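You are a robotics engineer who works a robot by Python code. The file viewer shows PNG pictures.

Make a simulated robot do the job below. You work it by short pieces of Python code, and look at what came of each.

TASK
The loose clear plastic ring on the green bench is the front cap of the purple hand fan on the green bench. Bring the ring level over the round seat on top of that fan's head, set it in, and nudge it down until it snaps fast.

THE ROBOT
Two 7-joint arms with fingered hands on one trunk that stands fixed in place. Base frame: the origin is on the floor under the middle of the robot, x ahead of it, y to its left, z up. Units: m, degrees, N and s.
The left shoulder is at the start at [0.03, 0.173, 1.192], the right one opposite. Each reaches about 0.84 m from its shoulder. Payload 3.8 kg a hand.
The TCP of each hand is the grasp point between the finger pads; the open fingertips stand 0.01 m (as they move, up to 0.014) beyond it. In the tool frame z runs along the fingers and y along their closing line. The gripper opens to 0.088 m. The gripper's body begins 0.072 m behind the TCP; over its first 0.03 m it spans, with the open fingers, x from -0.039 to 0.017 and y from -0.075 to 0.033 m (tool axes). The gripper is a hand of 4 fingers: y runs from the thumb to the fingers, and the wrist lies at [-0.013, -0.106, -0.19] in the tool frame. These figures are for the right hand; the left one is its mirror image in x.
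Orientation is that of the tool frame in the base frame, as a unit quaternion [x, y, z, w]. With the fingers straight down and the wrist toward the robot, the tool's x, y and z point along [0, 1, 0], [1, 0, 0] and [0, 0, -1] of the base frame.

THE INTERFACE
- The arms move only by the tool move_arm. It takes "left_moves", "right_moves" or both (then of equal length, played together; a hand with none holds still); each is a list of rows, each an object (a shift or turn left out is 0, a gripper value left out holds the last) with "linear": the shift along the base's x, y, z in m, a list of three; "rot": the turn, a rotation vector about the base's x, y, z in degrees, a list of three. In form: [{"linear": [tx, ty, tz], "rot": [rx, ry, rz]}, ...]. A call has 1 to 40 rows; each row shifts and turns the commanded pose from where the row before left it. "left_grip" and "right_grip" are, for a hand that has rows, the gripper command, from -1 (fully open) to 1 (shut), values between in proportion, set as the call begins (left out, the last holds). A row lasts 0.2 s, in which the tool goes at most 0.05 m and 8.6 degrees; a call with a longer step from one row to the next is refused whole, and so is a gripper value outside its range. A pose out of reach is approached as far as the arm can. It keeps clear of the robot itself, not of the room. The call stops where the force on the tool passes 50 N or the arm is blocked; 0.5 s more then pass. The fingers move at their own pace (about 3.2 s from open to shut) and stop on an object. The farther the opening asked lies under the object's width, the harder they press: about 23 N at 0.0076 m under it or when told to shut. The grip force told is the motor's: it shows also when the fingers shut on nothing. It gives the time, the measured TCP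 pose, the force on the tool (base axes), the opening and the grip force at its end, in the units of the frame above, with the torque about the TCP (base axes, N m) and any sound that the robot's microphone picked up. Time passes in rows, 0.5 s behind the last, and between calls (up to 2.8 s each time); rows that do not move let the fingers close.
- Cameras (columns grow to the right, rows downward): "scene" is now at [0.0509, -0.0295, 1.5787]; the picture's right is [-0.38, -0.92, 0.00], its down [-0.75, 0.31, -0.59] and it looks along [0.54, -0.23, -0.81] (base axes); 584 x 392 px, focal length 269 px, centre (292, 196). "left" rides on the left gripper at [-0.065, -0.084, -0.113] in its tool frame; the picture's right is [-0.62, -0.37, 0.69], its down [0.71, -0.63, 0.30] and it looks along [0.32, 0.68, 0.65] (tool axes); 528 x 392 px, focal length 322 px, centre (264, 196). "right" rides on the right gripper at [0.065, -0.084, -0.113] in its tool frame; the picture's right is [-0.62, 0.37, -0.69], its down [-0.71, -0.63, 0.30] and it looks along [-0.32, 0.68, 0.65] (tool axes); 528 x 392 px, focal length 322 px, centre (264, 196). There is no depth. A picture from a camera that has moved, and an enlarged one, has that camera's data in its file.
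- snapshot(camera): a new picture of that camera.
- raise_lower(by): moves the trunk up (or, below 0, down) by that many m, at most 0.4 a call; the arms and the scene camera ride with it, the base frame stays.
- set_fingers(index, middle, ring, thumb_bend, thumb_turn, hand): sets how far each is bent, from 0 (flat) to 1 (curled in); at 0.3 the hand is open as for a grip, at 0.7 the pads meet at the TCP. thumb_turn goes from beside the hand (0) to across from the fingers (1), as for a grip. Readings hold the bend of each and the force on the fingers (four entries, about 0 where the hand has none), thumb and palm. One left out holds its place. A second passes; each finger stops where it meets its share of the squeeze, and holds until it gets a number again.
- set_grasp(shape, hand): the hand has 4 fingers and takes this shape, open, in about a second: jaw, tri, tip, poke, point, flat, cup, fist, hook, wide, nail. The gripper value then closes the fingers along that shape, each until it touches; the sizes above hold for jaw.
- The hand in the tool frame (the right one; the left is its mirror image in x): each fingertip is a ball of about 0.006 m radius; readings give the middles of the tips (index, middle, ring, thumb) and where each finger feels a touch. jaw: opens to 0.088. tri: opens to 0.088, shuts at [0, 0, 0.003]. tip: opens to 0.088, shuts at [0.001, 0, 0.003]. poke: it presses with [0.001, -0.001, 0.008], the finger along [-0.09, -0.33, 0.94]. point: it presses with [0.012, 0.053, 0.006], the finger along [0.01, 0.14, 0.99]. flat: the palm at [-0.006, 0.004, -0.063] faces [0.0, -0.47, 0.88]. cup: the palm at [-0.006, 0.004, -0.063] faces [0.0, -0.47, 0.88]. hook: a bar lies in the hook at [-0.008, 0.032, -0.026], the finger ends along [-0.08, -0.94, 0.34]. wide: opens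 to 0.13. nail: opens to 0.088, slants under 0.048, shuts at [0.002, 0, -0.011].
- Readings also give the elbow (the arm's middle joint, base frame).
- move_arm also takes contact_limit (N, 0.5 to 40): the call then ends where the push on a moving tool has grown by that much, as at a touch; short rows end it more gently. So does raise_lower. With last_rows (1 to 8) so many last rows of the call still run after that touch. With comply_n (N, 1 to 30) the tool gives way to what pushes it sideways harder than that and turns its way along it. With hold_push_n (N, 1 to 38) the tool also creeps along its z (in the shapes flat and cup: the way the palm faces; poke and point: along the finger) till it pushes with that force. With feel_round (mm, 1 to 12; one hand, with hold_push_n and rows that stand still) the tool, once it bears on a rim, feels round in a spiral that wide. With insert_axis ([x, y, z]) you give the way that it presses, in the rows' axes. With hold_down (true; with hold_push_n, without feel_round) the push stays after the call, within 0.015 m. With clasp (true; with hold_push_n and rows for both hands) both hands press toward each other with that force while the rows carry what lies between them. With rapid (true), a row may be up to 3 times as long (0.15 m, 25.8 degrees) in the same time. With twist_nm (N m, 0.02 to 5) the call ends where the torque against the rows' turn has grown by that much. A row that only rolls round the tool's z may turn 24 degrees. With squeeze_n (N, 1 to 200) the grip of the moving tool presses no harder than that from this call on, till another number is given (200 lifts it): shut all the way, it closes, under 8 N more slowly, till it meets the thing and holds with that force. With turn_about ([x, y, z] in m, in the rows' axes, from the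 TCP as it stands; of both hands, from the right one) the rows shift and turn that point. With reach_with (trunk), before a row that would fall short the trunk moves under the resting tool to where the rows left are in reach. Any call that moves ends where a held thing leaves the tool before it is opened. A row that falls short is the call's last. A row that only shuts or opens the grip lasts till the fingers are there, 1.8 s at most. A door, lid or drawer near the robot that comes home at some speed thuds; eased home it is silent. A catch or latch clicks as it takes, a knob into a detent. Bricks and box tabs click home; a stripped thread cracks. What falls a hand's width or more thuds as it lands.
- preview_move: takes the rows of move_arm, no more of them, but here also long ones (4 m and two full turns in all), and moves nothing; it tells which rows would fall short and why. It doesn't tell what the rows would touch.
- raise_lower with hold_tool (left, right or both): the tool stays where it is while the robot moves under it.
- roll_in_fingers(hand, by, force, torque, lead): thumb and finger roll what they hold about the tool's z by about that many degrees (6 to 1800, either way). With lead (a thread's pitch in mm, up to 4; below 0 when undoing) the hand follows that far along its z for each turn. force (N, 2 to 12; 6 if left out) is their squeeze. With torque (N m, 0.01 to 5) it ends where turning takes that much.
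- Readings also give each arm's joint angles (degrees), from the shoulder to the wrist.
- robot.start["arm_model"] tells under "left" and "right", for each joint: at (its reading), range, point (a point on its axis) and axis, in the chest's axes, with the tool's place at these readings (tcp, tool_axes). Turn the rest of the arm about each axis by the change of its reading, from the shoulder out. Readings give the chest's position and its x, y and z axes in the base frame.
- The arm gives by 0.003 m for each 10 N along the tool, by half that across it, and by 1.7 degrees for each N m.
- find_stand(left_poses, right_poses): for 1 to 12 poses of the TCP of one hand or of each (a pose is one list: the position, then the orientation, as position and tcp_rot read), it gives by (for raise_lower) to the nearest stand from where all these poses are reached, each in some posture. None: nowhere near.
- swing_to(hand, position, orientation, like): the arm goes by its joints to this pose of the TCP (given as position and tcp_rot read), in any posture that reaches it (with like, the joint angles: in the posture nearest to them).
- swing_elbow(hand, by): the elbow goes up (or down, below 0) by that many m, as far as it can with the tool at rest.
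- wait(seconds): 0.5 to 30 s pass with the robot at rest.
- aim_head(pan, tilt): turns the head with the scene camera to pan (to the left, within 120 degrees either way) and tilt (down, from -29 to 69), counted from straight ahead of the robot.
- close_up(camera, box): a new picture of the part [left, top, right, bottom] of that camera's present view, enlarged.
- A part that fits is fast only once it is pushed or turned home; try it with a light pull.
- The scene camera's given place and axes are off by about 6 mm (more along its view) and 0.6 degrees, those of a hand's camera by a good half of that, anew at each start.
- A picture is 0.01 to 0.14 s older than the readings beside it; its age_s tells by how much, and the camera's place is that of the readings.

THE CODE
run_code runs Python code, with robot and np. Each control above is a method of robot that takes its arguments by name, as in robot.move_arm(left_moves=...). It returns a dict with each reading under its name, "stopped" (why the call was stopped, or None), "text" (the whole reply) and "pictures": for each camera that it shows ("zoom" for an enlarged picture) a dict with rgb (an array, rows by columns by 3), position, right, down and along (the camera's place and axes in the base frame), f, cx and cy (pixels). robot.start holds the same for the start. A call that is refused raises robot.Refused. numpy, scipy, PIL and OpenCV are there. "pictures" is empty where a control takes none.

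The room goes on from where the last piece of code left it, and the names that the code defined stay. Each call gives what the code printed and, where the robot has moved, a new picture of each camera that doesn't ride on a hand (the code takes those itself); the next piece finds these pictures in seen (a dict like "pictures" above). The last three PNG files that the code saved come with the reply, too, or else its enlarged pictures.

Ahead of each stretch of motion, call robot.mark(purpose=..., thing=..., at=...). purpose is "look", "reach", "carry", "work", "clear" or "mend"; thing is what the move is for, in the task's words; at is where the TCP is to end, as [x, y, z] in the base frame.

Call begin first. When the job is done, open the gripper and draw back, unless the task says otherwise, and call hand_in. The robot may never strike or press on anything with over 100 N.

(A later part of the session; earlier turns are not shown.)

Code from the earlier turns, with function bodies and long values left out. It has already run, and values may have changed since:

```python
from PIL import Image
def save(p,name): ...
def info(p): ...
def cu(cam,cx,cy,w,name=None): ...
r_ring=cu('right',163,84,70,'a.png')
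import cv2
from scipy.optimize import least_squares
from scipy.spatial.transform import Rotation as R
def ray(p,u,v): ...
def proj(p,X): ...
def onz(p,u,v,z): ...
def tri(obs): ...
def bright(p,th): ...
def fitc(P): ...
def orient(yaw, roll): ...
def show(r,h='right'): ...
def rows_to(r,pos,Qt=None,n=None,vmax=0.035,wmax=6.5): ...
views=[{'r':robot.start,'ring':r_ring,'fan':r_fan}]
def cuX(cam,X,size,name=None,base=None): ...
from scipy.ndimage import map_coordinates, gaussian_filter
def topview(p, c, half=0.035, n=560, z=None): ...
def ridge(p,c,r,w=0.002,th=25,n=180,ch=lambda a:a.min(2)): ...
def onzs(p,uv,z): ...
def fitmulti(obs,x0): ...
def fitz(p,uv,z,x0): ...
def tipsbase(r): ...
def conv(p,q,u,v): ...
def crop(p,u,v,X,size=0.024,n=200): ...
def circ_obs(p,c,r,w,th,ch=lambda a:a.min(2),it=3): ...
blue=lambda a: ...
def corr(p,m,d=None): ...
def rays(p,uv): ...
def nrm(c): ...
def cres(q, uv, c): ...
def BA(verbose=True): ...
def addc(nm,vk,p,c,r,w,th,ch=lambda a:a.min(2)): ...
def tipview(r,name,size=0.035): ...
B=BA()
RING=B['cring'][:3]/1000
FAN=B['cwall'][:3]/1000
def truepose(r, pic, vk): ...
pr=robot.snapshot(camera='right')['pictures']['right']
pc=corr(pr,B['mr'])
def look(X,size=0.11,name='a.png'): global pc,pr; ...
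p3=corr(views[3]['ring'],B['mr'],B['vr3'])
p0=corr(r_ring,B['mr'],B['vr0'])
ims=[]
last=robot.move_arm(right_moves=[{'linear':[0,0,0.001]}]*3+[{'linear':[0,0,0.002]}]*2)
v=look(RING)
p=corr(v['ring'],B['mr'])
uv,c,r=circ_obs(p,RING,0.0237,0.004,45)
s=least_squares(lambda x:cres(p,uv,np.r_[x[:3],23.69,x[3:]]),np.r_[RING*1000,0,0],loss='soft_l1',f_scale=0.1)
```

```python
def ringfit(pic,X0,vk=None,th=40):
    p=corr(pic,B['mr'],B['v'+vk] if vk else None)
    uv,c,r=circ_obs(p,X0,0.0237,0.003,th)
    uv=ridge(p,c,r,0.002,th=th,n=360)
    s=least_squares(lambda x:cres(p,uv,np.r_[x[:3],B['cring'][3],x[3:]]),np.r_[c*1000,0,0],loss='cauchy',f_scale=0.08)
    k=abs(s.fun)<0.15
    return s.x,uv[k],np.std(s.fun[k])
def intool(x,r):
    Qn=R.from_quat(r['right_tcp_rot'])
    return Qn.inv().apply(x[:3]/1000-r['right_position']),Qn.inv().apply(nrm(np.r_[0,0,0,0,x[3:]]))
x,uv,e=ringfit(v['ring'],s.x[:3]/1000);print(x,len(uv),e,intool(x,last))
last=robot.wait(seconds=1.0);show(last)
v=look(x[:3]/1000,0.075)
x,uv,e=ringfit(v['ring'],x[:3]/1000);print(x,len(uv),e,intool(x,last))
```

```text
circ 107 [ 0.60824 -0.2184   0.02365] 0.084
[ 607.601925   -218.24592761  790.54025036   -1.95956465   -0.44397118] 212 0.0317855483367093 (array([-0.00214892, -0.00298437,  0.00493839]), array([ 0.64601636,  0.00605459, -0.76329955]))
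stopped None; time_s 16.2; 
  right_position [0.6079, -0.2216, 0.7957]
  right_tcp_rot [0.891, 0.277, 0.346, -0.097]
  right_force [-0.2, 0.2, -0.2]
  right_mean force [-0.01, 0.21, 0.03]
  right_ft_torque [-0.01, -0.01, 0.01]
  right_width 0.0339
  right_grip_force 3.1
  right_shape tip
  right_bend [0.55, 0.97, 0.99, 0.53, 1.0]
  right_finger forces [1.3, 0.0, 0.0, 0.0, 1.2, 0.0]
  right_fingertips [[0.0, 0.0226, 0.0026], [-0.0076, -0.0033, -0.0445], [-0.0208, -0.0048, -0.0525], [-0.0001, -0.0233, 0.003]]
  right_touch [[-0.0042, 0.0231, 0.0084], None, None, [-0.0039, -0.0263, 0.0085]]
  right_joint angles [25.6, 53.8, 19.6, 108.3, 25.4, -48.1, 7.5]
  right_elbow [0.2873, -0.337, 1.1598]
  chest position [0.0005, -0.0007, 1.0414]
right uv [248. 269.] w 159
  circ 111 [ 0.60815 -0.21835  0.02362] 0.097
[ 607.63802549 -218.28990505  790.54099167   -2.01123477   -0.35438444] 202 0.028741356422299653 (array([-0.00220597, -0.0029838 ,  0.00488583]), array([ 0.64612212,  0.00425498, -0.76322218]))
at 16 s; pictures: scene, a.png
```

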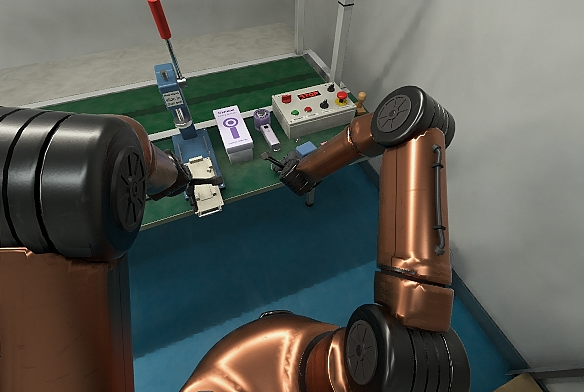

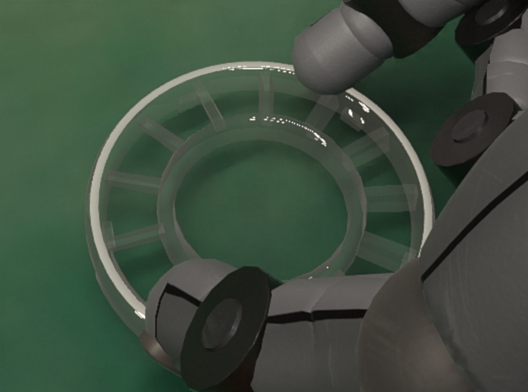

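```python
print('ctl far-left',tri([(corr(views[1]['full'],B['mr']),181,150),(corr(views[2]['full'],B['mr']),170,45)]))
print('ctl near-left',tri([(corr(views[1]['full'],B['mr']),246,241),(corr(views[2]['full'],B['mr']),256,127)]))
print('handle end',tri([(corr(views[1]['full'],B['mr']),208,306),(corr(views[2]['full'],B['mr']),206,213)]))
xr=x.copy()
D=FAN+nrm(B['cwall'])*0.024-xr[:3]/1000; print(D)
P=np.array([[0,0,0],[0,0,0.085],[0.06,D[1]*0.3,0.10],D])
n=20;t=np.linspace(0,1,n+1);t=3*t**2-2*t**3
path=sum(np.outer(k*(1-t)**(3-i)*t**i,P[i]) for i,k in enumerate((1,3,3,1)))
print((path+xr[:3]/1000).round(3))
carry=[{'linear':d.tolist()} for d in np.diff(path,axis=0)]
for ex in (0.004,0.007,0.010,0.015):
    print(ex,robot.preview_move(right_moves=carry+[{'linear':[ex,0,-0.026]}])['text'])
```

```text
ctl far-left (array([ 0.91008958, -0.30768362,  0.84693706]), [np.float64(0.00047371373552951334), np.float64(0.00047371373552928517)])
ctl near-left (array([ 0.71720151, -0.29911258,  0.852356  ]), [np.float64(3.1955658592670716e-05), np.float64(3.19556585925707e-05)])
handle end (array([ 0.68870166, -0.23738228,  0.81110724]), [np.float64(0.0014489378060453734), np.float64(0.0014489378060455328)])
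[ 0.20784905 -0.01574305  0.0760254 ]
[[ 0.608 -0.218  0.791]
 [ 0.608 -0.218  0.792]
 [ 0.608 -0.218  0.798]
 [ 0.608 -0.218  0.805]
 [ 0.61  -0.218  0.815]
 [ 0.612 -0.219  0.825]
 [ 0.616 -0.219  0.836]
 [ 0.623 -0.219  0.846]
 [ 0.631 -0.22   0.856]
 [ 0.642 -0.221  0.863]
 [ 0.656 -0.222  0.869]
 [ 0.672 -0.223  0.874]
 [ 0.691 -0.225  0.876]
 [ 0.711 -0.226  0.877]
 [ 0.732 -0.228  0.876]
 [ 0.753 -0.229  0.875]
 [ 0.772 -0.231  0.873]
 [ 0.79  -0.232  0.87 ]
 [ 0.803 -0.233  0.868]
 [ 0.812 -0.234  0.867]
 [ 0.815 -0.234  0.867]]
0.004 every row is in reach
right fingertips at the last pose, as now bent (base frame): [[0.833, -0.254, 0.845], [0.788, -0.254, 0.876], [0.774, -0.261, 0.872], [0.807, -0.217, 0.845]]
0.007 every row is in reach
right fingertips at the last pose, as now bent (base frame): [[0.836, -0.254, 0.845], [0.791, -0.254, 0.876], [0.777, -0.261, 0.872], [0.81, -0.217, 0.845]]
0.01 every row is in reach
right fingertips at the last pose, as now bent (base frame): [[0.839, -0.254, 0.845], [0.794, -0.254, 0.876], [0.78, -0.261, 0.872], [0.813, -0.217, 0.845]]
0.015 right hand would fall short: row 21 (row 21: the arm is stretched; short by 0.011 m and 0.0 degrees; no clear posture reaches the last pose from here; with reach_with the robot looks for a place from which the rows are in reach)
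right fingertips at the last pose, as now bent (base frame): [[0.844, -0.254, 0.845], [0.799, -0.254, 0.876], [0.785, -0.261, 0.872], [0.818, -0.217, 0.845]]
at 16 s; pictures: scene
```

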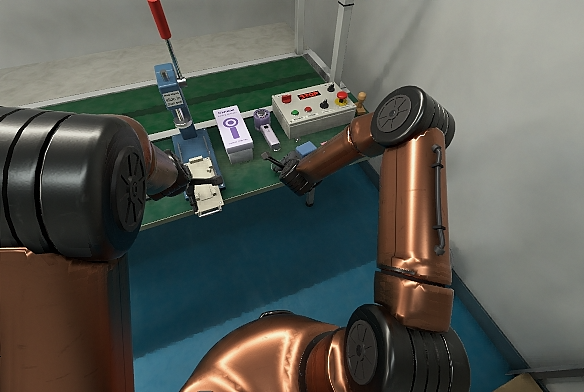

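```python
am=robot.start['arm_model']['right'];pt=np.array(am['point'])
wt=np.array(am['tool_axes'])@(pt[5]-am['tcp']);print(wt,np.linalg.norm(pt[3]-pt[1])+np.linalg.norm(pt[5]-pt[3]))
Qn=R.from_quat(last['right_tcp_rot']);sh=np.array(last['chest position'])+pt[1]
def FK(j):
    Rm=R.identity();tr=np.zeros(3)
    for a,p_,at,jj in zip(am['axis'],pt,am['at'],j):
        Ri=R.from_rotvec(np.array(a)*(jj-at),degrees=True);tr=tr+Rm.apply(p_-Ri.apply(p_));Rm=Rm*Ri
    return Rm.apply(am['tcp'])+tr
print('fk-meas',FK(last['right_joint angles'])+last['chest position']-last['right_position'])
for yaw in (-6,-3,0,3,6):
  for dz in (0,-0.045):
    Qx=R.from_euler('z',yaw,degrees=True)*Qn
    print(yaw,dz,[round(np.linalg.norm(np.array(last['right_position'])+D+e_+Qx.apply(wt)-sh-[0,0,dz]),4) for e_ in ([0,0,0],[0.001,0,-0.02],[0.004,0,-0.028])])
for ex in (0.008,0.010,0.012,0.014,0.02):
    print(ex,robot.preview_move(right_moves=carry+[{'linear':[0,0,-0.026]},{'linear':[ex,0,0]}])['text'].split('\n')[0][:120])
```

```text
[-0.01264855 -0.10587976 -0.18980807] 0.6240581196798916
fk-meas [ 0.00006369 -0.00007328  0.00170873]
-6 0 [np.float64(0.6161), np.float64(0.6187), np.float64(0.6225)]
-6 -0.045 [np.float64(0.6148), np.float64(0.616), np.float64(0.6192)]
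-3 0 [np.float64(0.6152), np.float64(0.6178), np.float64(0.6216)]
-3 -0.045 [np.float64(0.614), np.float64(0.6151), np.float64(0.6183)]
0 0 [np.float64(0.615), np.float64(0.6176), np.float64(0.6214)]
0 -0.045 [np.float64(0.6137), np.float64(0.6149), np.float64(0.6181)]
3 0 [np.float64(0.6153), np.float64(0.6179), np.float64(0.6217)]
3 -0.045 [np.float64(0.6141), np.float64(0.6152), np.float64(0.6185)]
6 0 [np.float64(0.6163), np.float64(0.6189), np.float64(0.6227)]
6 -0.045 [np.float64(0.6151), np.float64(0.6162), np.float64(0.6194)]
0.008 every row is in reach
0.01 every row is in reach
0.012 right hand would fall short: row 22 (row 22: the arm is stretched; short by 0.005 m and 0.0 degrees; no clear posture re
0.014 right hand would fall short: row 22 (row 22: the arm is stretched; short by 0.006 m and 0.0 degrees; no clear posture re
0.02 right hand would fall short: row 22 (row 22: the arm is stretched; short by 0.013 m and 0.0 degrees; no clear posture re
at 16 s; pictures: scene
```

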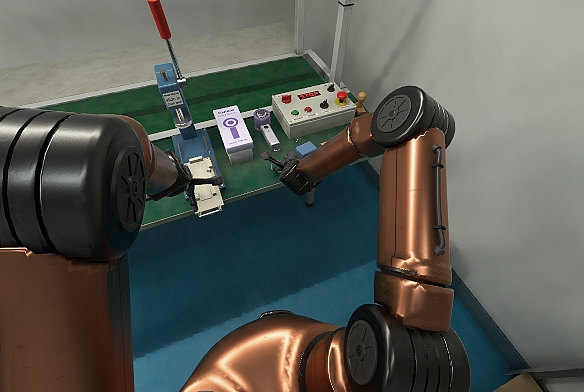

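```python
D=FAN+nrm(B['cwall'])*0.015+[0,0,0.037]-xr[:3]/1000
P=np.array([[0,0,0],[0,0,0.08],[0.07,D[1]*0.33,D[2]+0.004],D])
path=sum(np.outer(k*(1-t)**(3-i)*t**i,P[i]) for i,k in enumerate((1,3,3,1)))
carry=[{'linear':d.tolist()} for d in np.diff(path,axis=0)]
robot.mark(purpose='carry',thing='clear plastic ring',at=(np.array(last['right_position'])+D).tolist())
last=robot.move_arm(right_moves=carry);show(last)
rt=np.array([-0.0022,-0.003,0.0049])
def ringnow(): return np.array(last['right_position'])+R.from_quat(last['right_tcp_rot']).apply(rt)
v=look(ringnow(),0.075); save(pr,'r.png'); v['fan']=cuX('right',FAN,0.09,'b.png',pc)
x,uv,e=ringfit(v['ring'],ringnow());print(x,len(uv),e,intool(x,last))
```

```text
stopped None; time_s 21.3; 
  right_position [0.8164, -0.2362, 0.9019]
  right_tcp_rot [0.892, 0.276, 0.345, -0.097]
  right_force [0.0, -0.7, -0.3]
  right_ft_torque [0.0, 0.02, 0.0]
  right_width 0.0339
  right_grip_force 3.4
  right_shape tip
  right_bend [0.55, 0.97, 0.99, 0.53, 1.0]
  right_finger forces [1.3, 0.0, 0.0, 0.1, 1.2, 0.0]
  right_fingertips [[0.0, 0.0226, 0.0026], [-0.0076, -0.0033, -0.0445], [-0.0208, -0.0048, -0.0525], [-0.0001, -0.0233, 0.003]]
  right_touch [[-0.0041, 0.0236, 0.0085], None, None, [-0.0039, -0.0253, 0.0095]]
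  right_joint angles [10.6, 74.1, 21.7, 33.9, 99.0, -29.3, -76.5]
  right_elbow [0.3482, -0.2358, 1.0807]
  right joints allow a turn about the tool's z of [10.0, -20.0]
  chest position [0.0006, -0.0007, 1.042]
right uv [249. 268.] w 159
right uv [244. 319.] w 153
  circ 54 [ 0.81645 -0.23233  0.02349] 0.046
[ 816.81346504 -232.78541453  895.41798225   -1.52115713    0.47612879] 129 0.05344940517547666 (array([-0.00263099, -0.00271178,  0.00629055]), array([ 0.65593052, -0.00434798, -0.75480875]))
at 21 s; pictures: scene, a.png, r.png, b.png
```

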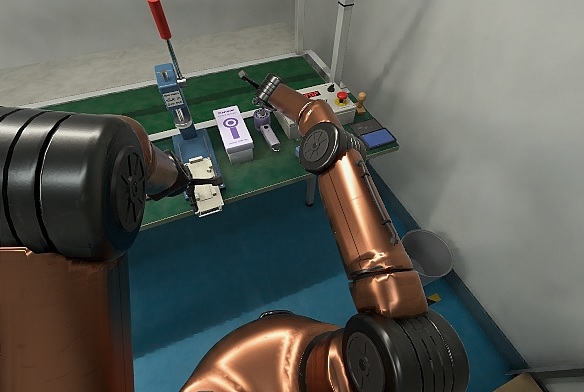

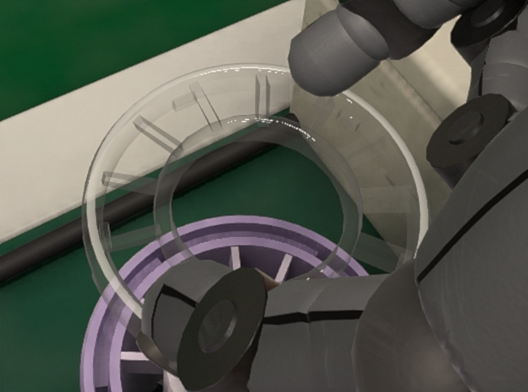

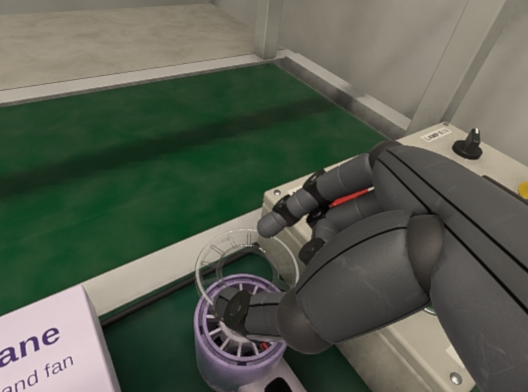

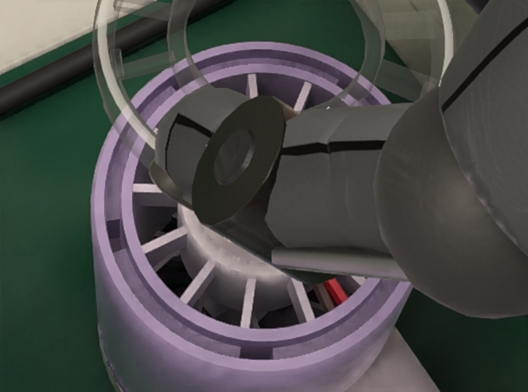

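```python
def frame(c):
    n=nrm(c);ex=np.cross([0,1,0],n);ex/=np.linalg.norm(ex);return ex,np.cross(n,ex),n
def polar(p,c,r0=18,r1=32,dz=0,na=720,sc=25):
    ex,ey,n=frame(c);rr=np.arange(r0,r1,1/sc);aa=np.radians(np.arange(na)*360/na)
    RR,AA=np.meshgrid(rr,aa,indexing='ij')
    X=c[:3]+dz*n+np.outer((RR*np.cos(AA)).ravel(),ex)+np.outer((RR*np.sin(AA)).ravel(),ey)
    uv=proj(p,X/1000)-.5
    im=cv2.remap(p['rgb'].astype(np.uint8),uv[:,0].reshape(RR.shape).astype(np.float32),uv[:,1].reshape(RR.shape).astype(np.float32),cv2.INTER_CUBIC)
    for r_ in range(r0,r1):
        im[int((r_-r0)*sc),::12]=(255,255,0); cv2.putText(im,str(r_),(0,int((r_-r0)*sc)+4),0,0.35,(255,0,0),1)
    return im
vA=v
W=B['cwall']
Image.fromarray(np.vstack([polar(corr(views[1]['fan'],B['mr'],B['vr1']),W),polar(corr(views[2]['fan'],B['mr'],B['vr2']),W),polar(corr(v['fan'],B['mr']),W)])).save('a.png')
v['s_fan']=cuX('scene',FAN+[0,0,0.025],0.17,'c.png',corr(seen['scene'],B['ms']))
```

```text
scene uv [261. 108.] w 50
at 21 s; pictures: a.png, c.png
```

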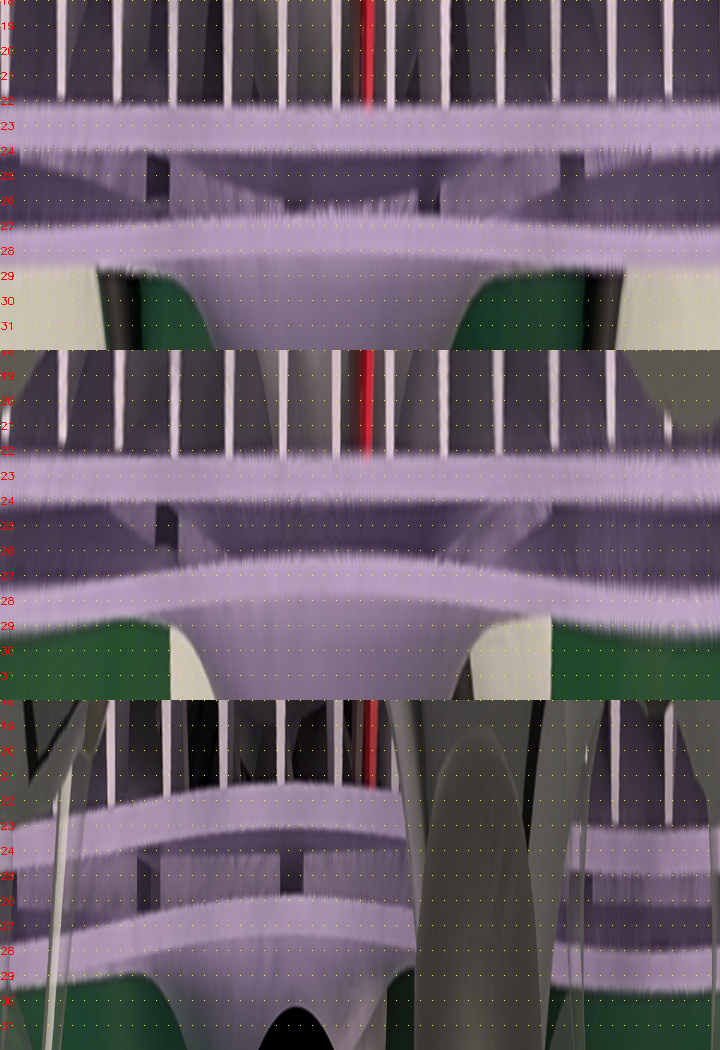

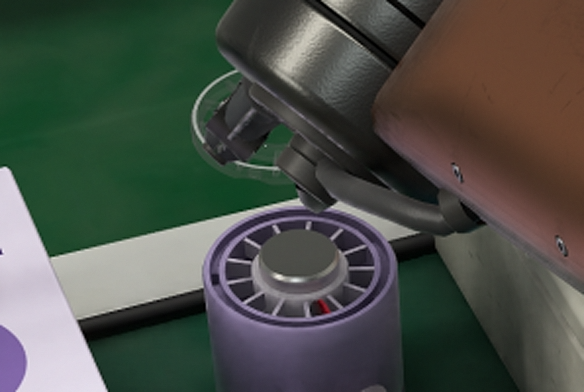

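```python
def edges(p,c,r,dz,sign,w=0.7,th=2.0,na=240,ok=None,ch=lambda a:a.mean(2)):
    ex,ey,n=frame(c);rgb=p['rgb'].astype(float);g=gaussian_filter(ch(rgb),0.8);H,Wd=g.shape
    rr=np.arange(r-w-0.3,r+w+0.301,0.05);out=[]
    for a in np.linspace(0,2*np.pi,na,endpoint=False):
        d=ex*np.cos(a)+ey*np.sin(a);uv=proj(p,(c[:3]+dz*n+np.outer(rr,d))/1000)
        if uv.min()<3 or uv[:,0].max()>Wd-3 or uv[:,1].max()>H-3: continue
        s=map_coordinates(g,[uv[:,1]-.5,uv[:,0]-.5],order=1);gr=sign*(s[6:]-s[:-6]);k=gr.argmax()
        if k<3 or k>len(gr)-4 or gr[k]<th: continue
        wv=np.clip(gr[k-3:k+4]-gr[k]*0.6,0,None);re=(rr[k:k+7]*wv).sum()/wv.sum()
        if ok is not None:
            u=proj(p,(c[:3]+dz*n+(re+sign*0.45)*d)/1000)[0]
            if not ok(rgb[min(H-1,int(u[1])),min(Wd-1,int(u[0]))]): continue
        out.append(proj(p,(c[:3]+dz*n+re*d)/1000)[0])
    return np.array(out).reshape(-1,2)
purple=lambda c:c[2]>110 and c[2]-c[1]>10
EM=[[22.25,0,1],[24.1,0,-1],[26.95,0.35,1],[28.6,0.35,-1]]
def eres(p,uv,c,r,dz): return cres(p,uv,np.r_[c[:3]+dz*nrm(c),r,c[4:]])
# learn the edge radii from the earlier views
for e_ in EM:
    ob=[(q,edges(q,W,*e_,th=8,ok=purple)) for q in (corr(views[1]['fan'],B['mr'],B['vr1']),corr(views[2]['fan'],B['mr'],B['vr2']))]
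    s=least_squares(lambda y:np.concatenate([eres(q,u,W,*y) for q,u in ob]),e_[:2],loss='cauchy',f_scale=0.08);print(s.x.round(3),len(s.fun));e_[:2]=s.x
def seatfit(p,c0,use=(0,1,2,3),tsd=5,draw=None):
    c=np.array(c0,float)
    for w in (1.5,0.8,0.4):
        ob=[(edges(p,c,*EM[i],w=w,th=6,ok=purple),EM[i]) for i in use];ob=[o for o in ob if len(o[0])]
        s=least_squares(lambda y:np.concatenate([eres(p,u,np.r_[y[:3],0,y[3:]],*e[:2]) for u,e in ob]+[np.repeat((y[3:]-c0[4:])/tsd*0.02,25)]),np.r_[c[:3],c[4:]],loss='cauchy',f_scale=0.06*w/0.4)
        c=np.r_[s.x[:3],c[3],s.x[3:]]
    print('  seat',c.round(2),(abs(s.fun)<0.12).sum()-50,len(s.fun)-50,np.median(abs(s.fun)).round(3))
    return c
SA=seatfit(corr(v['fan'],B['mr']),W)
Image.fromarray(polar(corr(v['fan'],B['mr']),SA)).save('a.png')
Qn=R.from_quat(last['right_tcp_rot'])
# ring pose carried over from the clear picture, in the camera's own frame
def camframe(p): return np.array([p['right'],p['down'],p['along']]).T
p5=corr(views[-2]['ring'],B['mr']);ringcam=(camframe(p5).T@(xr[:3]/1000-p5['position']),camframe(p5).T@nrm(np.r_[0,0,0,0,xr[3:]]))
def ringpose(p):
    n=camframe(p)@ringcam[1];return np.r_[(p['position']+camframe(p)@ringcam[0])*1000,23.69,np.degrees(np.arctan(n[:2]/n[2]))]
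p=corr(v['ring'],B['mr']);RA=ringpose(p);print('ring',RA.round(2))
Image.fromarray(np.vstack([polar(p5,ringpose(p5),20,28,sc=40),polar(p,RA,20,28,sc=40)])).save('b.png')
print('ring in seat frame',np.array(frame(SA))@(RA[:3]-SA[:3]))
```

```text
[22.19   0.011] 446
[24.07   0.015] 473
[26.787  0.405] 476
[28.478  0.427] 403
  seat [ 817.08 -234.42  843.05   23.17   -2.16   -0.23] 665 702 0.031
ring [ 816.52 -232.51  896.27   23.69   -1.94   -0.45]
ring in seat frame [ 1.44638229  2.12455362 53.1918945 ]
at 21 s; pictures: a.png, b.png
```

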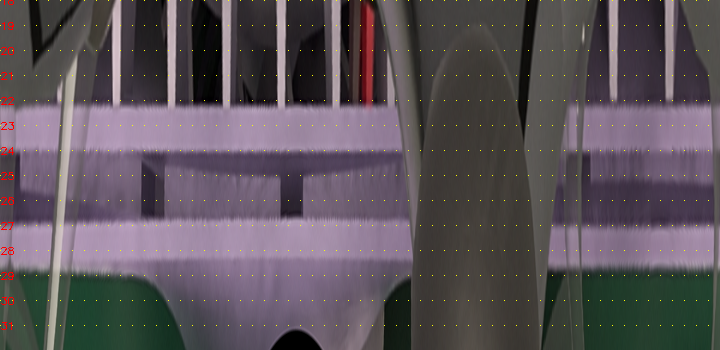

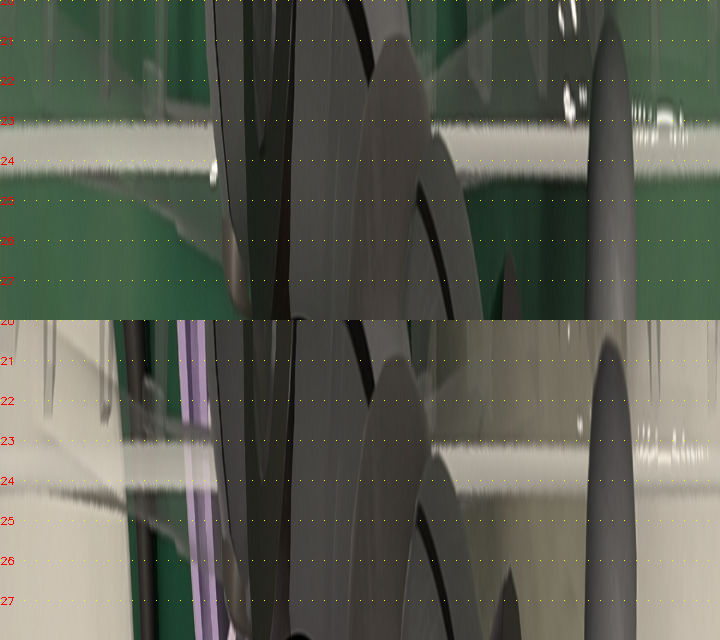

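```python
robot.mark(purpose='carry',thing='clear plastic ring',at=[0.8164,-0.2362,0.866])
last=robot.raise_lower(by=-0.036,hold_tool='left');show(last);print(last['left_position'],last['left_force'])
def measure(S0):
    global v
    v=look(ringnow()*0.5+FAN*0.5,0.085);p=corr(v['ring'],B['mr'])
    S=seatfit(p,S0,tsd=1);Rg=ringpose(p);print('ring',Rg.round(2),'in seat frame',(np.array(frame(S))@(Rg[:3]-S[:3])).round(2))
    Image.fromarray(np.vstack([polar(p,S),polar(p,Rg,20,28,sc=40)])).save('b.png')
    sfull=robot.snapshot(camera='scene')['pictures']['scene']
    v['s_fan']=cuX('scene',FAN+[0,0,0.002],0.13,'c.png',corr(sfull,B['ms']))
    v['S']=S;v['Rg']=Rg
    return S,Rg
S,Rg=measure(SA)
```

```text
stopped None; time_s 22.6; 
  right_position [0.816, -0.2353, 0.8657]
  right_tcp_rot [0.892, 0.275, 0.345, -0.097]
  right_force [1.4, -0.5, 0.6]
  right_ft_torque [0.03, -0.05, 0.02]
  right_width 0.0339
  right_grip_force 3.1
  right_shape tip
  right_bend [0.55, 0.97, 0.99, 0.53, 1.0]
  right_finger forces [1.4, 0.1, 0.0, 0.1, 1.1, 0.0]
  right_fingertips [[0.0, 0.0226, 0.0026], [-0.0076, -0.0033, -0.0445], [-0.0208, -0.0048, -0.0525], [-0.0001, -0.0233, 0.003]]
  right_touch [[-0.0036, 0.0231, 0.0085], None, None, [-0.0027, -0.0259, 0.0095]]
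  right_joint angles [10.5, 74.3, 21.7, 33.6, 99.1, -29.3, -76.6]
  right_elbow [0.3475, -0.234, 1.0443]
  chest position [0.0014, -0.0008, 1.0069]
[0.518, 0.0448, 0.8864] [-0.1, -0.6, -0.7]
right uv [251. 275.] w 172
  seat [ 815.71 -232.71  842.86   23.17   -2.27   -0.28] 295 331 0.033
ring [ 815.63 -230.42  859.87   23.69   -1.99   -0.41] in seat frame [ 0.59  2.38 16.98]
scene uv [261. 105.] w 38
at 23 s; pictures: scene, a.png, b.png, c.png
```

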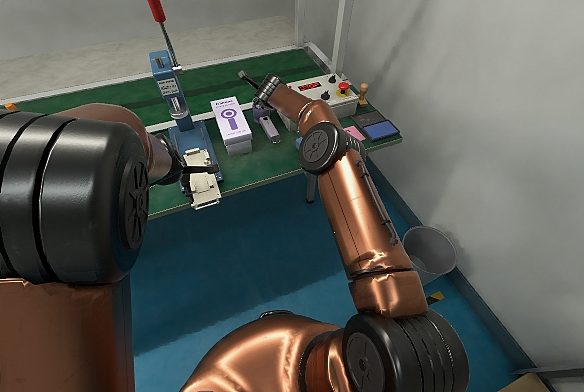

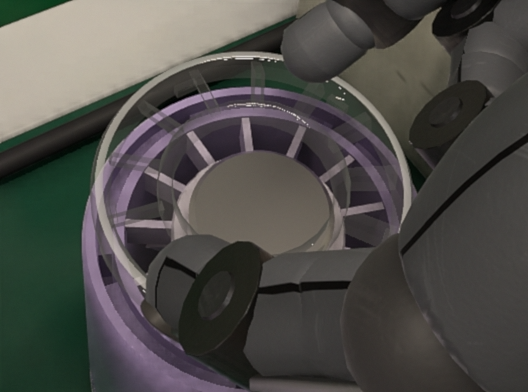

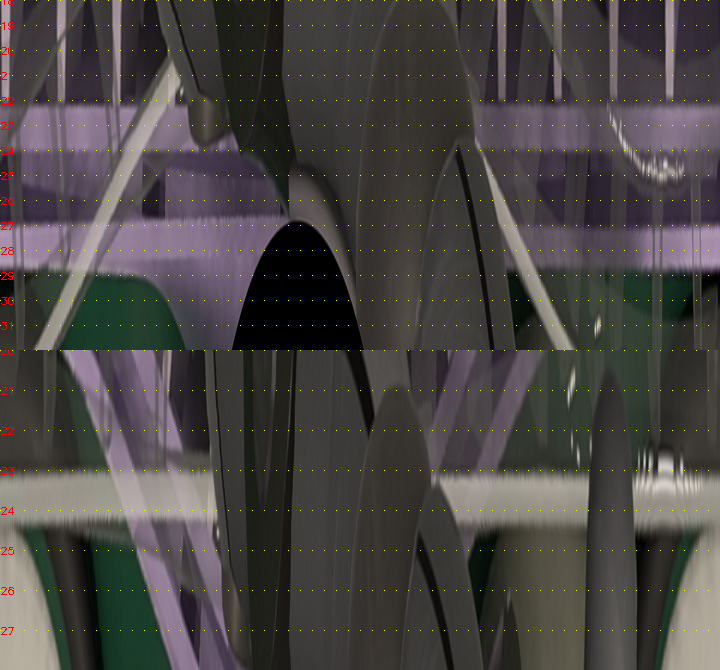

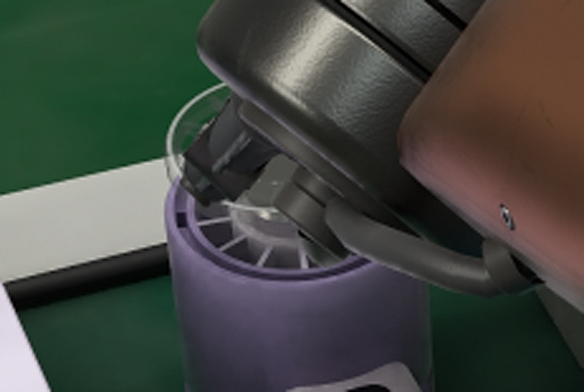

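```python
def step_to(h,n=4,**kw):
    global last
    d=(S[:3]+nrm(S)*h-Rg[:3])/1000;print('step',(d*1000).round(2))
    robot.mark(purpose='carry',thing='clear plastic ring',at=(np.array(last['right_position'])+d).tolist())
    last=robot.move_arm(right_moves=[{'linear':(d/n).tolist()}]*n,**kw);show(last)
step_to(11.5)
S,Rg=measure(S)
```

```text
step [-0.38 -2.35 -5.52]
stopped None; time_s 23.9; 
  right_position [0.8142, -0.2373, 0.8594]
  right_tcp_rot [0.892, 0.276, 0.344, -0.096]
  right_force [-0.1, -0.7, -0.1]
  right_ft_torque [0.02, 0.02, -0.02]
  right_width 0.0339
  right_grip_force 2.7
  right_shape tip
  right_bend [0.55, 0.97, 0.99, 0.53, 1.0]
  right_finger forces [1.4, 0.0, 0.0, 0.1, 1.0, 0.1]
  right_fingertips [[0.0, 0.0226, 0.0026], [-0.0076, -0.0033, -0.0445], [-0.0208, -0.0048, -0.0525], [-0.0001, -0.0233, 0.003]]
  right_touch [[-0.0035, 0.0231, 0.0089], None, None, [-0.0036, -0.026, 0.0092]]
  right_joint angles [10.9, 74.6, 21.5, 33.7, 98.7, -28.7, -76.2]
  right_elbow [0.3451, -0.2347, 1.0411]
  right joints allow a turn about the tool's z of [10.0, -20.0]
  chest position [0.0014, -0.0008, 1.0068]
right uv [246. 279.] w 176
  seat [ 814.93 -233.26  843.58   23.17   -8.77  -11.94] 36 185 0.137
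ring [ 816.32 -235.25  855.12   23.69   -1.96   -0.41] in seat frame [ 3.14  0.33 11.37]
scene uv [261. 105.] w 38
at 24 s; pictures: scene, a.png, b.png, c.png
```

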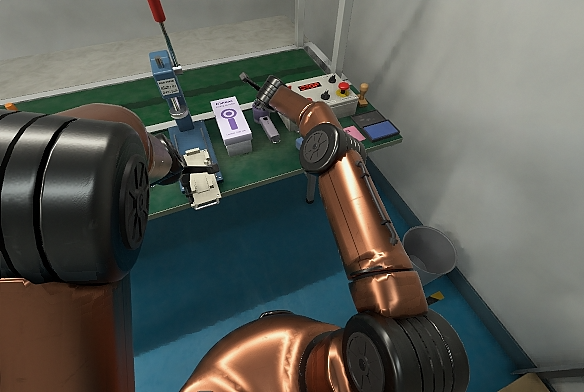

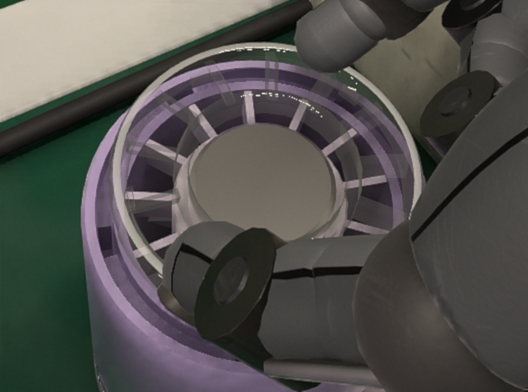

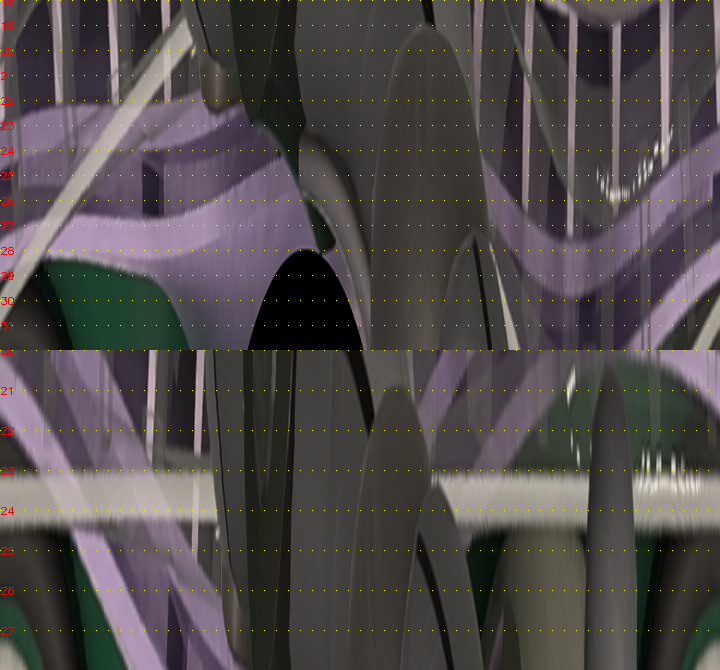

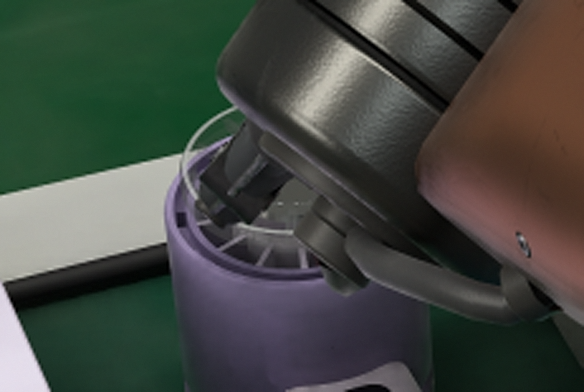

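```python
def seatinit(p,c0,rng=5,zr=(-2,-1,0,1,2)):
    g=gaussian_filter(p['rgb'].astype(float)[:,:,2],1.0);ex,ey,n=frame(c0)
    a=np.linspace(0,2*np.pi,90,endpoint=False);d=np.outer(np.cos(a),ex)+np.outer(np.sin(a),ey)
    Pin=np.vstack([(r+s*0.35)*d+dz*n for r,dz,s in EM]);Pout=np.vstack([(r-s*0.35)*d+dz*n for r,dz,s in EM])
    best=(-1e9,None)
    for dz in zr:
      for dx in np.arange(-rng,rng+.01,0.4):
        for dy in np.arange(-rng,rng+.01,0.4):
            c=c0[:3]+[dx,dy,dz];u=proj(p,(Pin+c)/1000)-.5;w=proj(p,(Pout+c)/1000)-.5
            sc=np.clip(map_coordinates(g,u.T[::-1],order=1,mode='nearest')-map_coordinates(g,w.T[::-1],order=1,mode='nearest'),-25,25).sum()
            if sc>best[0]: best=(sc,c)
    return np.r_[best[1],c0[3:]]
def measure(S0,tsd=0.5):
    global v
    v=look(ringnow()*0.5+FAN*0.5,0.085);p=corr(v['ring'],B['mr'])
    S=seatfit(p,seatinit(p,S0),tsd=tsd);Rg=ringpose(p);print('ring',Rg.round(2),'in seat frame',(np.array(frame(S))@(Rg[:3]-S[:3])).round(2))
    Image.fromarray(np.vstack([polar(p,S),polar(p,Rg,20,28,sc=40)])).save('b.png')
    sfull=robot.snapshot(camera='scene')['pictures']['scene']
    v['s_fan']=cuX('scene',FAN+[0,0,0.002],0.13,'c.png',corr(sfull,B['ms']))
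    v['S']=S;v['Rg']=Rg
    return S,Rg
S,Rg=measure(W)
print(info(v['ring']),info(pr))
```

```text
right uv [246. 279.] w 176
  seat [ 816.94 -234.87  844.14   23.17   -2.24   -0.27] 381 447 0.037
ring [ 816.32 -235.25  855.12   23.69   -1.96   -0.41] in seat frame [-0.19 -0.33 11.01]
scene uv [261. 105.] w 38
{'position': array([ 0.7457, -0.1822,  0.9866]), 'right': array([-0.5607, -0.821 ,  0.1071]), 'down': array([-0.6176,  0.3286, -0.7146]), 'along': array([ 0.5515, -0.4668, -0.6913]), 'f': 966.5, 'cx': 316.7, 'cy': -54.1, 'age_s': 0.027} {'position': array([ 0.7457, -0.1822,  0.9866]), 'right': array([-0.5607, -0.821 ,  0.1071]), 'down': array([-0.6176,  0.3286, -0.7146]), 'along': array([ 0.5515, -0.4668, -0.6913]), 'f': 321.8, 'cx': 264.0, 'cy': 196.0, 'age_s': 0.027}
at 24 s; pictures: a.png, b.png, c.png
```

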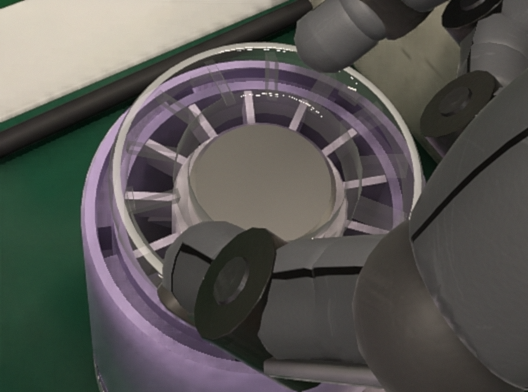

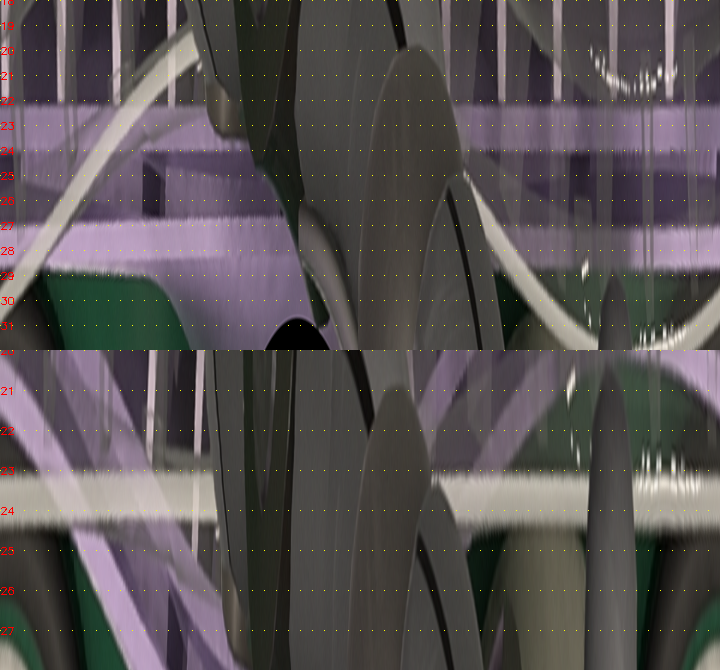

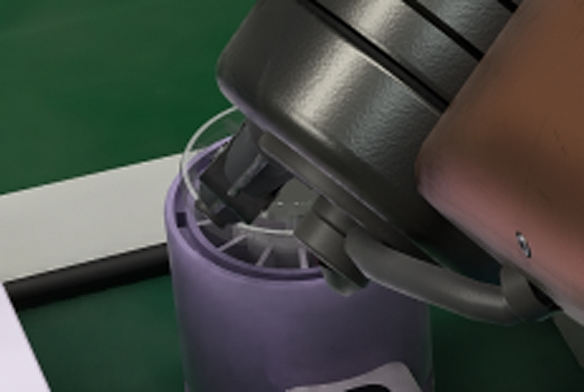

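```python
n_=nrm(S)
robot.mark(purpose='carry',thing='clear plastic ring',at=(np.array(last['right_position'])-n_*0.009).tolist())
rows=[{'linear':(-n_*0.0012+[0.0001,0.00015,0]).tolist()}]*2+[{'linear':(-n_*0.0007).tolist()}]*12
last=robot.move_arm(right_moves=rows,contact_limit=2.0);show(last)
S,Rg=measure(W,tsd=2)
```

```text
stopped stopped in row 9 (right hand): the force on the tool changed by as much as was asked; the commanded pose now lies on the row's line, as far along as the tool got; time_s 26.2; 
  right_position [0.816, -0.2374, 0.8542]
  right_tcp_rot [0.892, 0.276, 0.345, -0.098]
  right_force [-0.5, 0.1, 1.6]
  right_ft_torque [-0.02, -0.01, 0.01]
  right_width 0.0339
  right_grip_force 3.3
  right_shape tip
  right_bend [0.55, 0.97, 0.99, 0.53, 1.0]
  right_finger forces [1.9, 0.0, 0.0, 0.0, 1.4, 0.0]
  right_fingertips [[0.0, 0.0226, 0.0026], [-0.0076, -0.0033, -0.0445], [-0.0208, -0.0048, -0.0525], [0.001, -0.024, 0.0016]]
  right_touch [[-0.0038, 0.0221, 0.0095], None, None, [-0.004, -0.0255, 0.0094]]
  right_joint angles [10.9, 75.2, 21.3, 33.4, 98.5, -28.3, -75.8]
  right_elbow [0.346, -0.2383, 1.0392]
  right joints allow a turn about the tool's z of [10.0, -20.0]
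  chest position [0.0013, -0.0007, 1.0068]
right uv [249. 271.] w 176
  seat [ 815.34 -232.8   843.33   23.17   -2.57   -0.93] 232 269 0.033
ring [ 815.52 -232.9   849.11   23.69   -2.07   -0.47] in seat frame [ 0.43 -0.    5.76]
scene uv [261. 105.] w 38
at 26 s; pictures: scene, a.png, b.png, c.png
```

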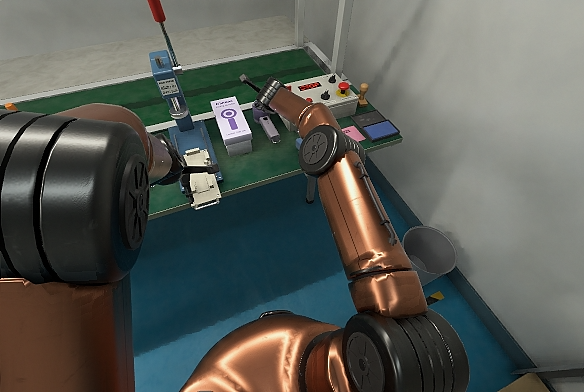

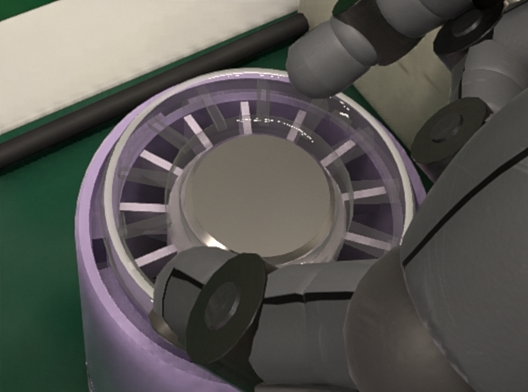

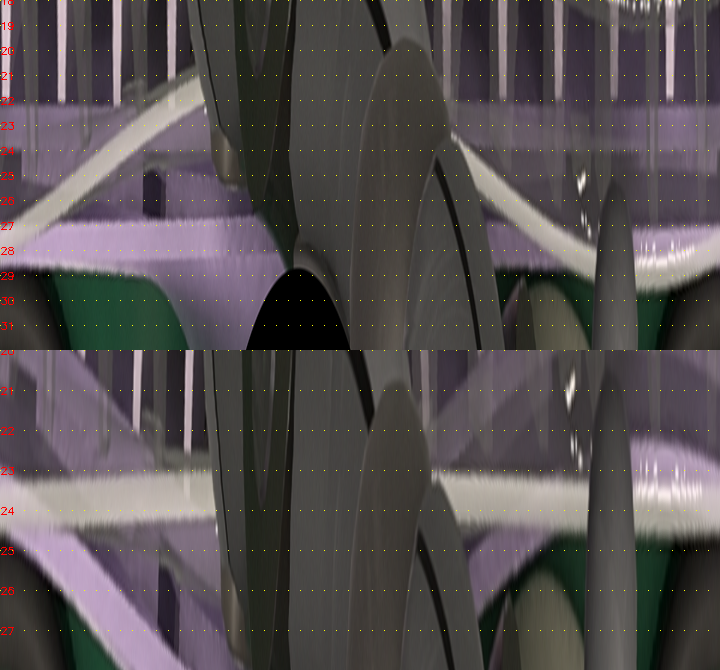

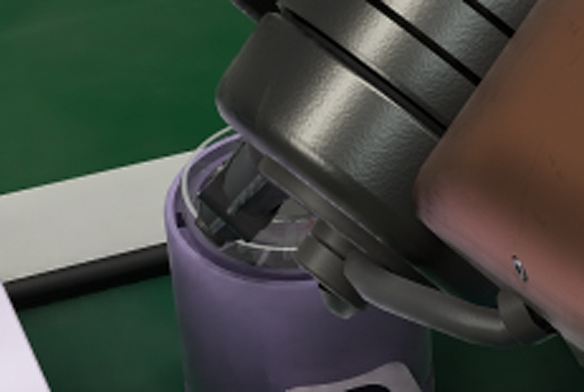

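```python
robot.mark(purpose='work',thing='clear plastic ring',at=(np.array(last['right_position'])-n_*0.006).tolist())
rows=[{'linear':(-n_*0.0006+[0.00004,0,0]).tolist()}]*15
last=robot.move_arm(right_moves=rows,contact_limit=7.0);show(last)
print([l for l in last['text'].split('\n') if not l.startswith(('left_','right_','chest','head','trunk'))])
S,Rg=measure(W,tsd=2)
```

```text
stopped None; time_s 29.4; 
  right_position [0.8187, -0.2389, 0.851]
  right_tcp_rot [0.891, 0.277, 0.347, -0.096]
  right_force [-0.5, -0.1, 8.2]
  right_ft_torque [0.06, -0.01, 0.04]
  right_width 0.0341
  right_grip_force 4.8
  right_shape tip
  right_bend [0.55, 0.99, 1.0, 0.55, 0.99]
  right_finger forces [4.9, 0.0, 0.0, 0.1, 6.2, 0.0]
  right_fingertips [[0.002, 0.0219, 0.0025], [-0.0069, -0.0017, -0.0473], [-0.0211, -0.0052, -0.0525], [0.0017, -0.0238, 0.0035]]
  right_touch [[-0.0029, 0.022, 0.0078], None, None, [-0.0025, -0.0246, 0.0084]]
  right_joint angles [11.0, 76.6, 22.1, 31.1, 99.0, -28.1, -77.5]
  right_elbow [0.348, -0.2343, 1.0287]
  right joints allow a turn about the tool's z of [0.0, -20.0]
  chest position [0.0001, -0.0009, 1.0073]
['time_s: 29.4', "right joints allow a turn about the tool's z of: [0.0, -20.0]", 'heard: snap']
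right uv [248. 271.] w 178
  seat [ 817.94 -234.05  842.56   23.17    0.04   -0.48] 211 250 0.035
ring [ 817.34 -234.49  846.41   23.69   -2.38   -0.45] in seat frame [-0.6  -0.41  3.85]
scene uv [261. 105.] w 38
at 29 s; pictures: scene, a.png, b.png, c.png
```

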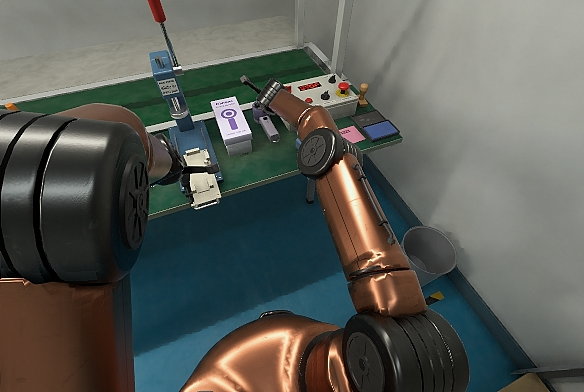

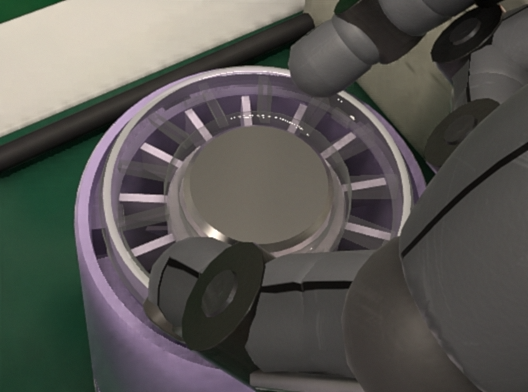

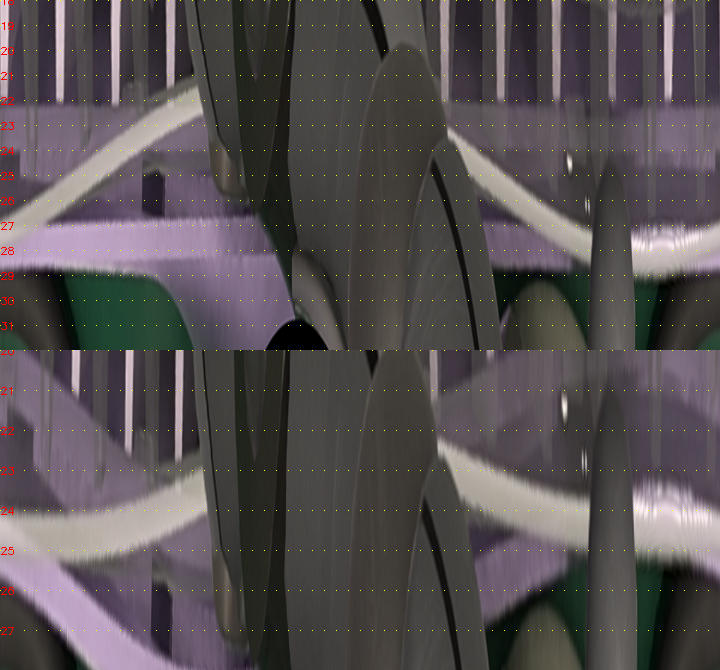

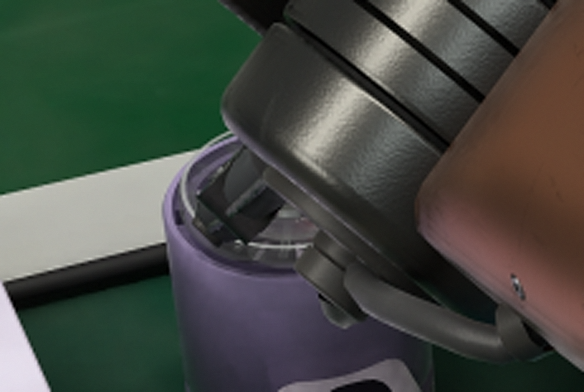

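```python
def rimfit(p,c0):
    c=np.array(c0,float)
    chw=lambda a:a[:,:,1]*1.0+1.5*(a[:,:,1]-a[:,:,2])
    white=lambda k:k.min()>115 and k[1]>k[2]-4
    for w in (1.6,0.8,0.4):
        ob=[(edges(p,c,r,0,s,w=w,th=10,ok=white,ch=lambda a:a[:,:,1]),r) for r,s in((23.12,1),(24.28,-1))]
        s=least_squares(lambda y:np.concatenate([eres(p,u,np.r_[y[:3],0,y[3:]],r,0) for u,r in ob]),np.r_[c[:3],c[4:]],loss='cauchy',f_scale=0.1*w/0.4)
        c=np.r_[s.x[:3],c[3],s.x[3:]]
    print('  rim',c.round(2),len(s.fun),np.median(abs(s.fun)).round(3));return c
for vv in views[-3:]:
    p=corr(vv['ring'],B['mr']);Rr=rimfit(p,vv['Rg']);print(vv['S'].round(2),(np.array(frame(vv['S']))@(Rr[:3]-vv['S'][:3])).round(2),(Rr[4:]-vv['S'][4:]).round(2))
Image.fromarray(polar(p,Rr,20,28,sc=40)).save('b.png')
```

```text
rim [ 816.29 -235.3   855.1    23.69   -2.42   -0.5 ] 284 0.034
[ 816.94 -234.87  844.14   23.17   -2.24   -0.27] [-0.22 -0.38 10.98] [-0.18 -0.23]
  rim [ 815.62 -232.93  849.21   23.69   -2.32   -0.41] 266 0.026
[ 815.34 -232.8   843.33   23.17   -2.57   -0.93] [ 0.53 -0.04  5.86] [0.24 0.52]
  rim [ 818.2  -234.12  847.48   23.69   -0.13    0.06] 255 0.021
[ 817.94 -234.05  842.56   23.17    0.04   -0.48] [ 0.25 -0.03  4.92] [-0.17  0.54]
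at 29 s; pictures: b.png
```

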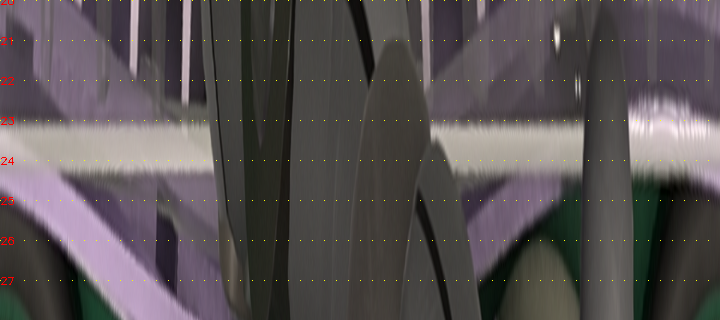

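```python
robot.mark(purpose='work',thing='clear plastic ring',at=[0.816,-0.2374,0.856])
rows=[{'linear':(n_*0.0015-[0.0001,0,0]).tolist()}]*6+[{'linear':(n_*0.0008).tolist()}]*4+[{'linear':[0,0,0]}]*3
last=robot.move_arm(right_moves=rows);show(last)
def extra(): print([l for l in last['text'].split('\n') if not l.startswith(('left_','right','chest','head','trunk'))])
extra()
S,Rg=measure(W,tsd=2)
p=corr(v['ring'],B['mr']);Rr=rimfit(p,np.r_[S[:3]+nrm(S)*5,23.69,S[4:]]);print((np.array(frame(S))@(Rr[:3]-S[:3])).round(2),(Rr[4:]-S[4:]).round(2))
```

```text
stopped stopped in row 11 (right hand): the held thing left the tool; the commanded pose is now the measured one; time_s 31.8; 
  right_position [0.8165, -0.2387, 0.8584]
  right_tcp_rot [0.892, 0.276, 0.345, -0.097]
  right_force [-0.8, 0.1, -0.4]
  right_ft_torque [0.01, 0.01, -0.02]
  right_width 0.0286
  right_grip_force 0.1
  right_shape tip
  right_bend [0.6, 0.97, 0.99, 0.57, 1.0]
  right_finger forces [0.1, 0.0, 0.1, 0.0, 0.0, 0.0]
  right_fingertips [[0.0003, 0.0165, 0.003], [-0.0067, -0.0026, -0.0444], [-0.0211, -0.0053, -0.0513], [0.0001, -0.0195, 0.0015]]
  right_joint angles [10.9, 75.2, 22.0, 32.9, 98.8, -28.8, -76.8]
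  right_elbow [0.3486, -0.2347, 1.0393]
  right joints allow a turn about the tool's z of [0.0, -20.0]
  chest position [-0.0011, -0.0012, 1.0061]
['time_s: 31.8', 'stopped in row 11 (right hand): the held thing left the tool; the commanded pose is now the measured one']
right uv [250. 273.] w 176
  seat [ 816.28 -233.04  843.29   23.17   -2.29   -0.45] 276 316 0.031
ring [ 816.79 -233.53  852.24   23.69   -2.05   -0.4 ] in seat frame [ 0.87 -0.42  8.93]
scene uv [261. 105.] w 38
  rim [ 816.16 -233.04  848.42   23.69   -2.14   -0.18] 289 0.022
[0.09 0.05 5.13] [0.15 0.27]
at 32 s; pictures: scene, a.png, b.png, c.png
```

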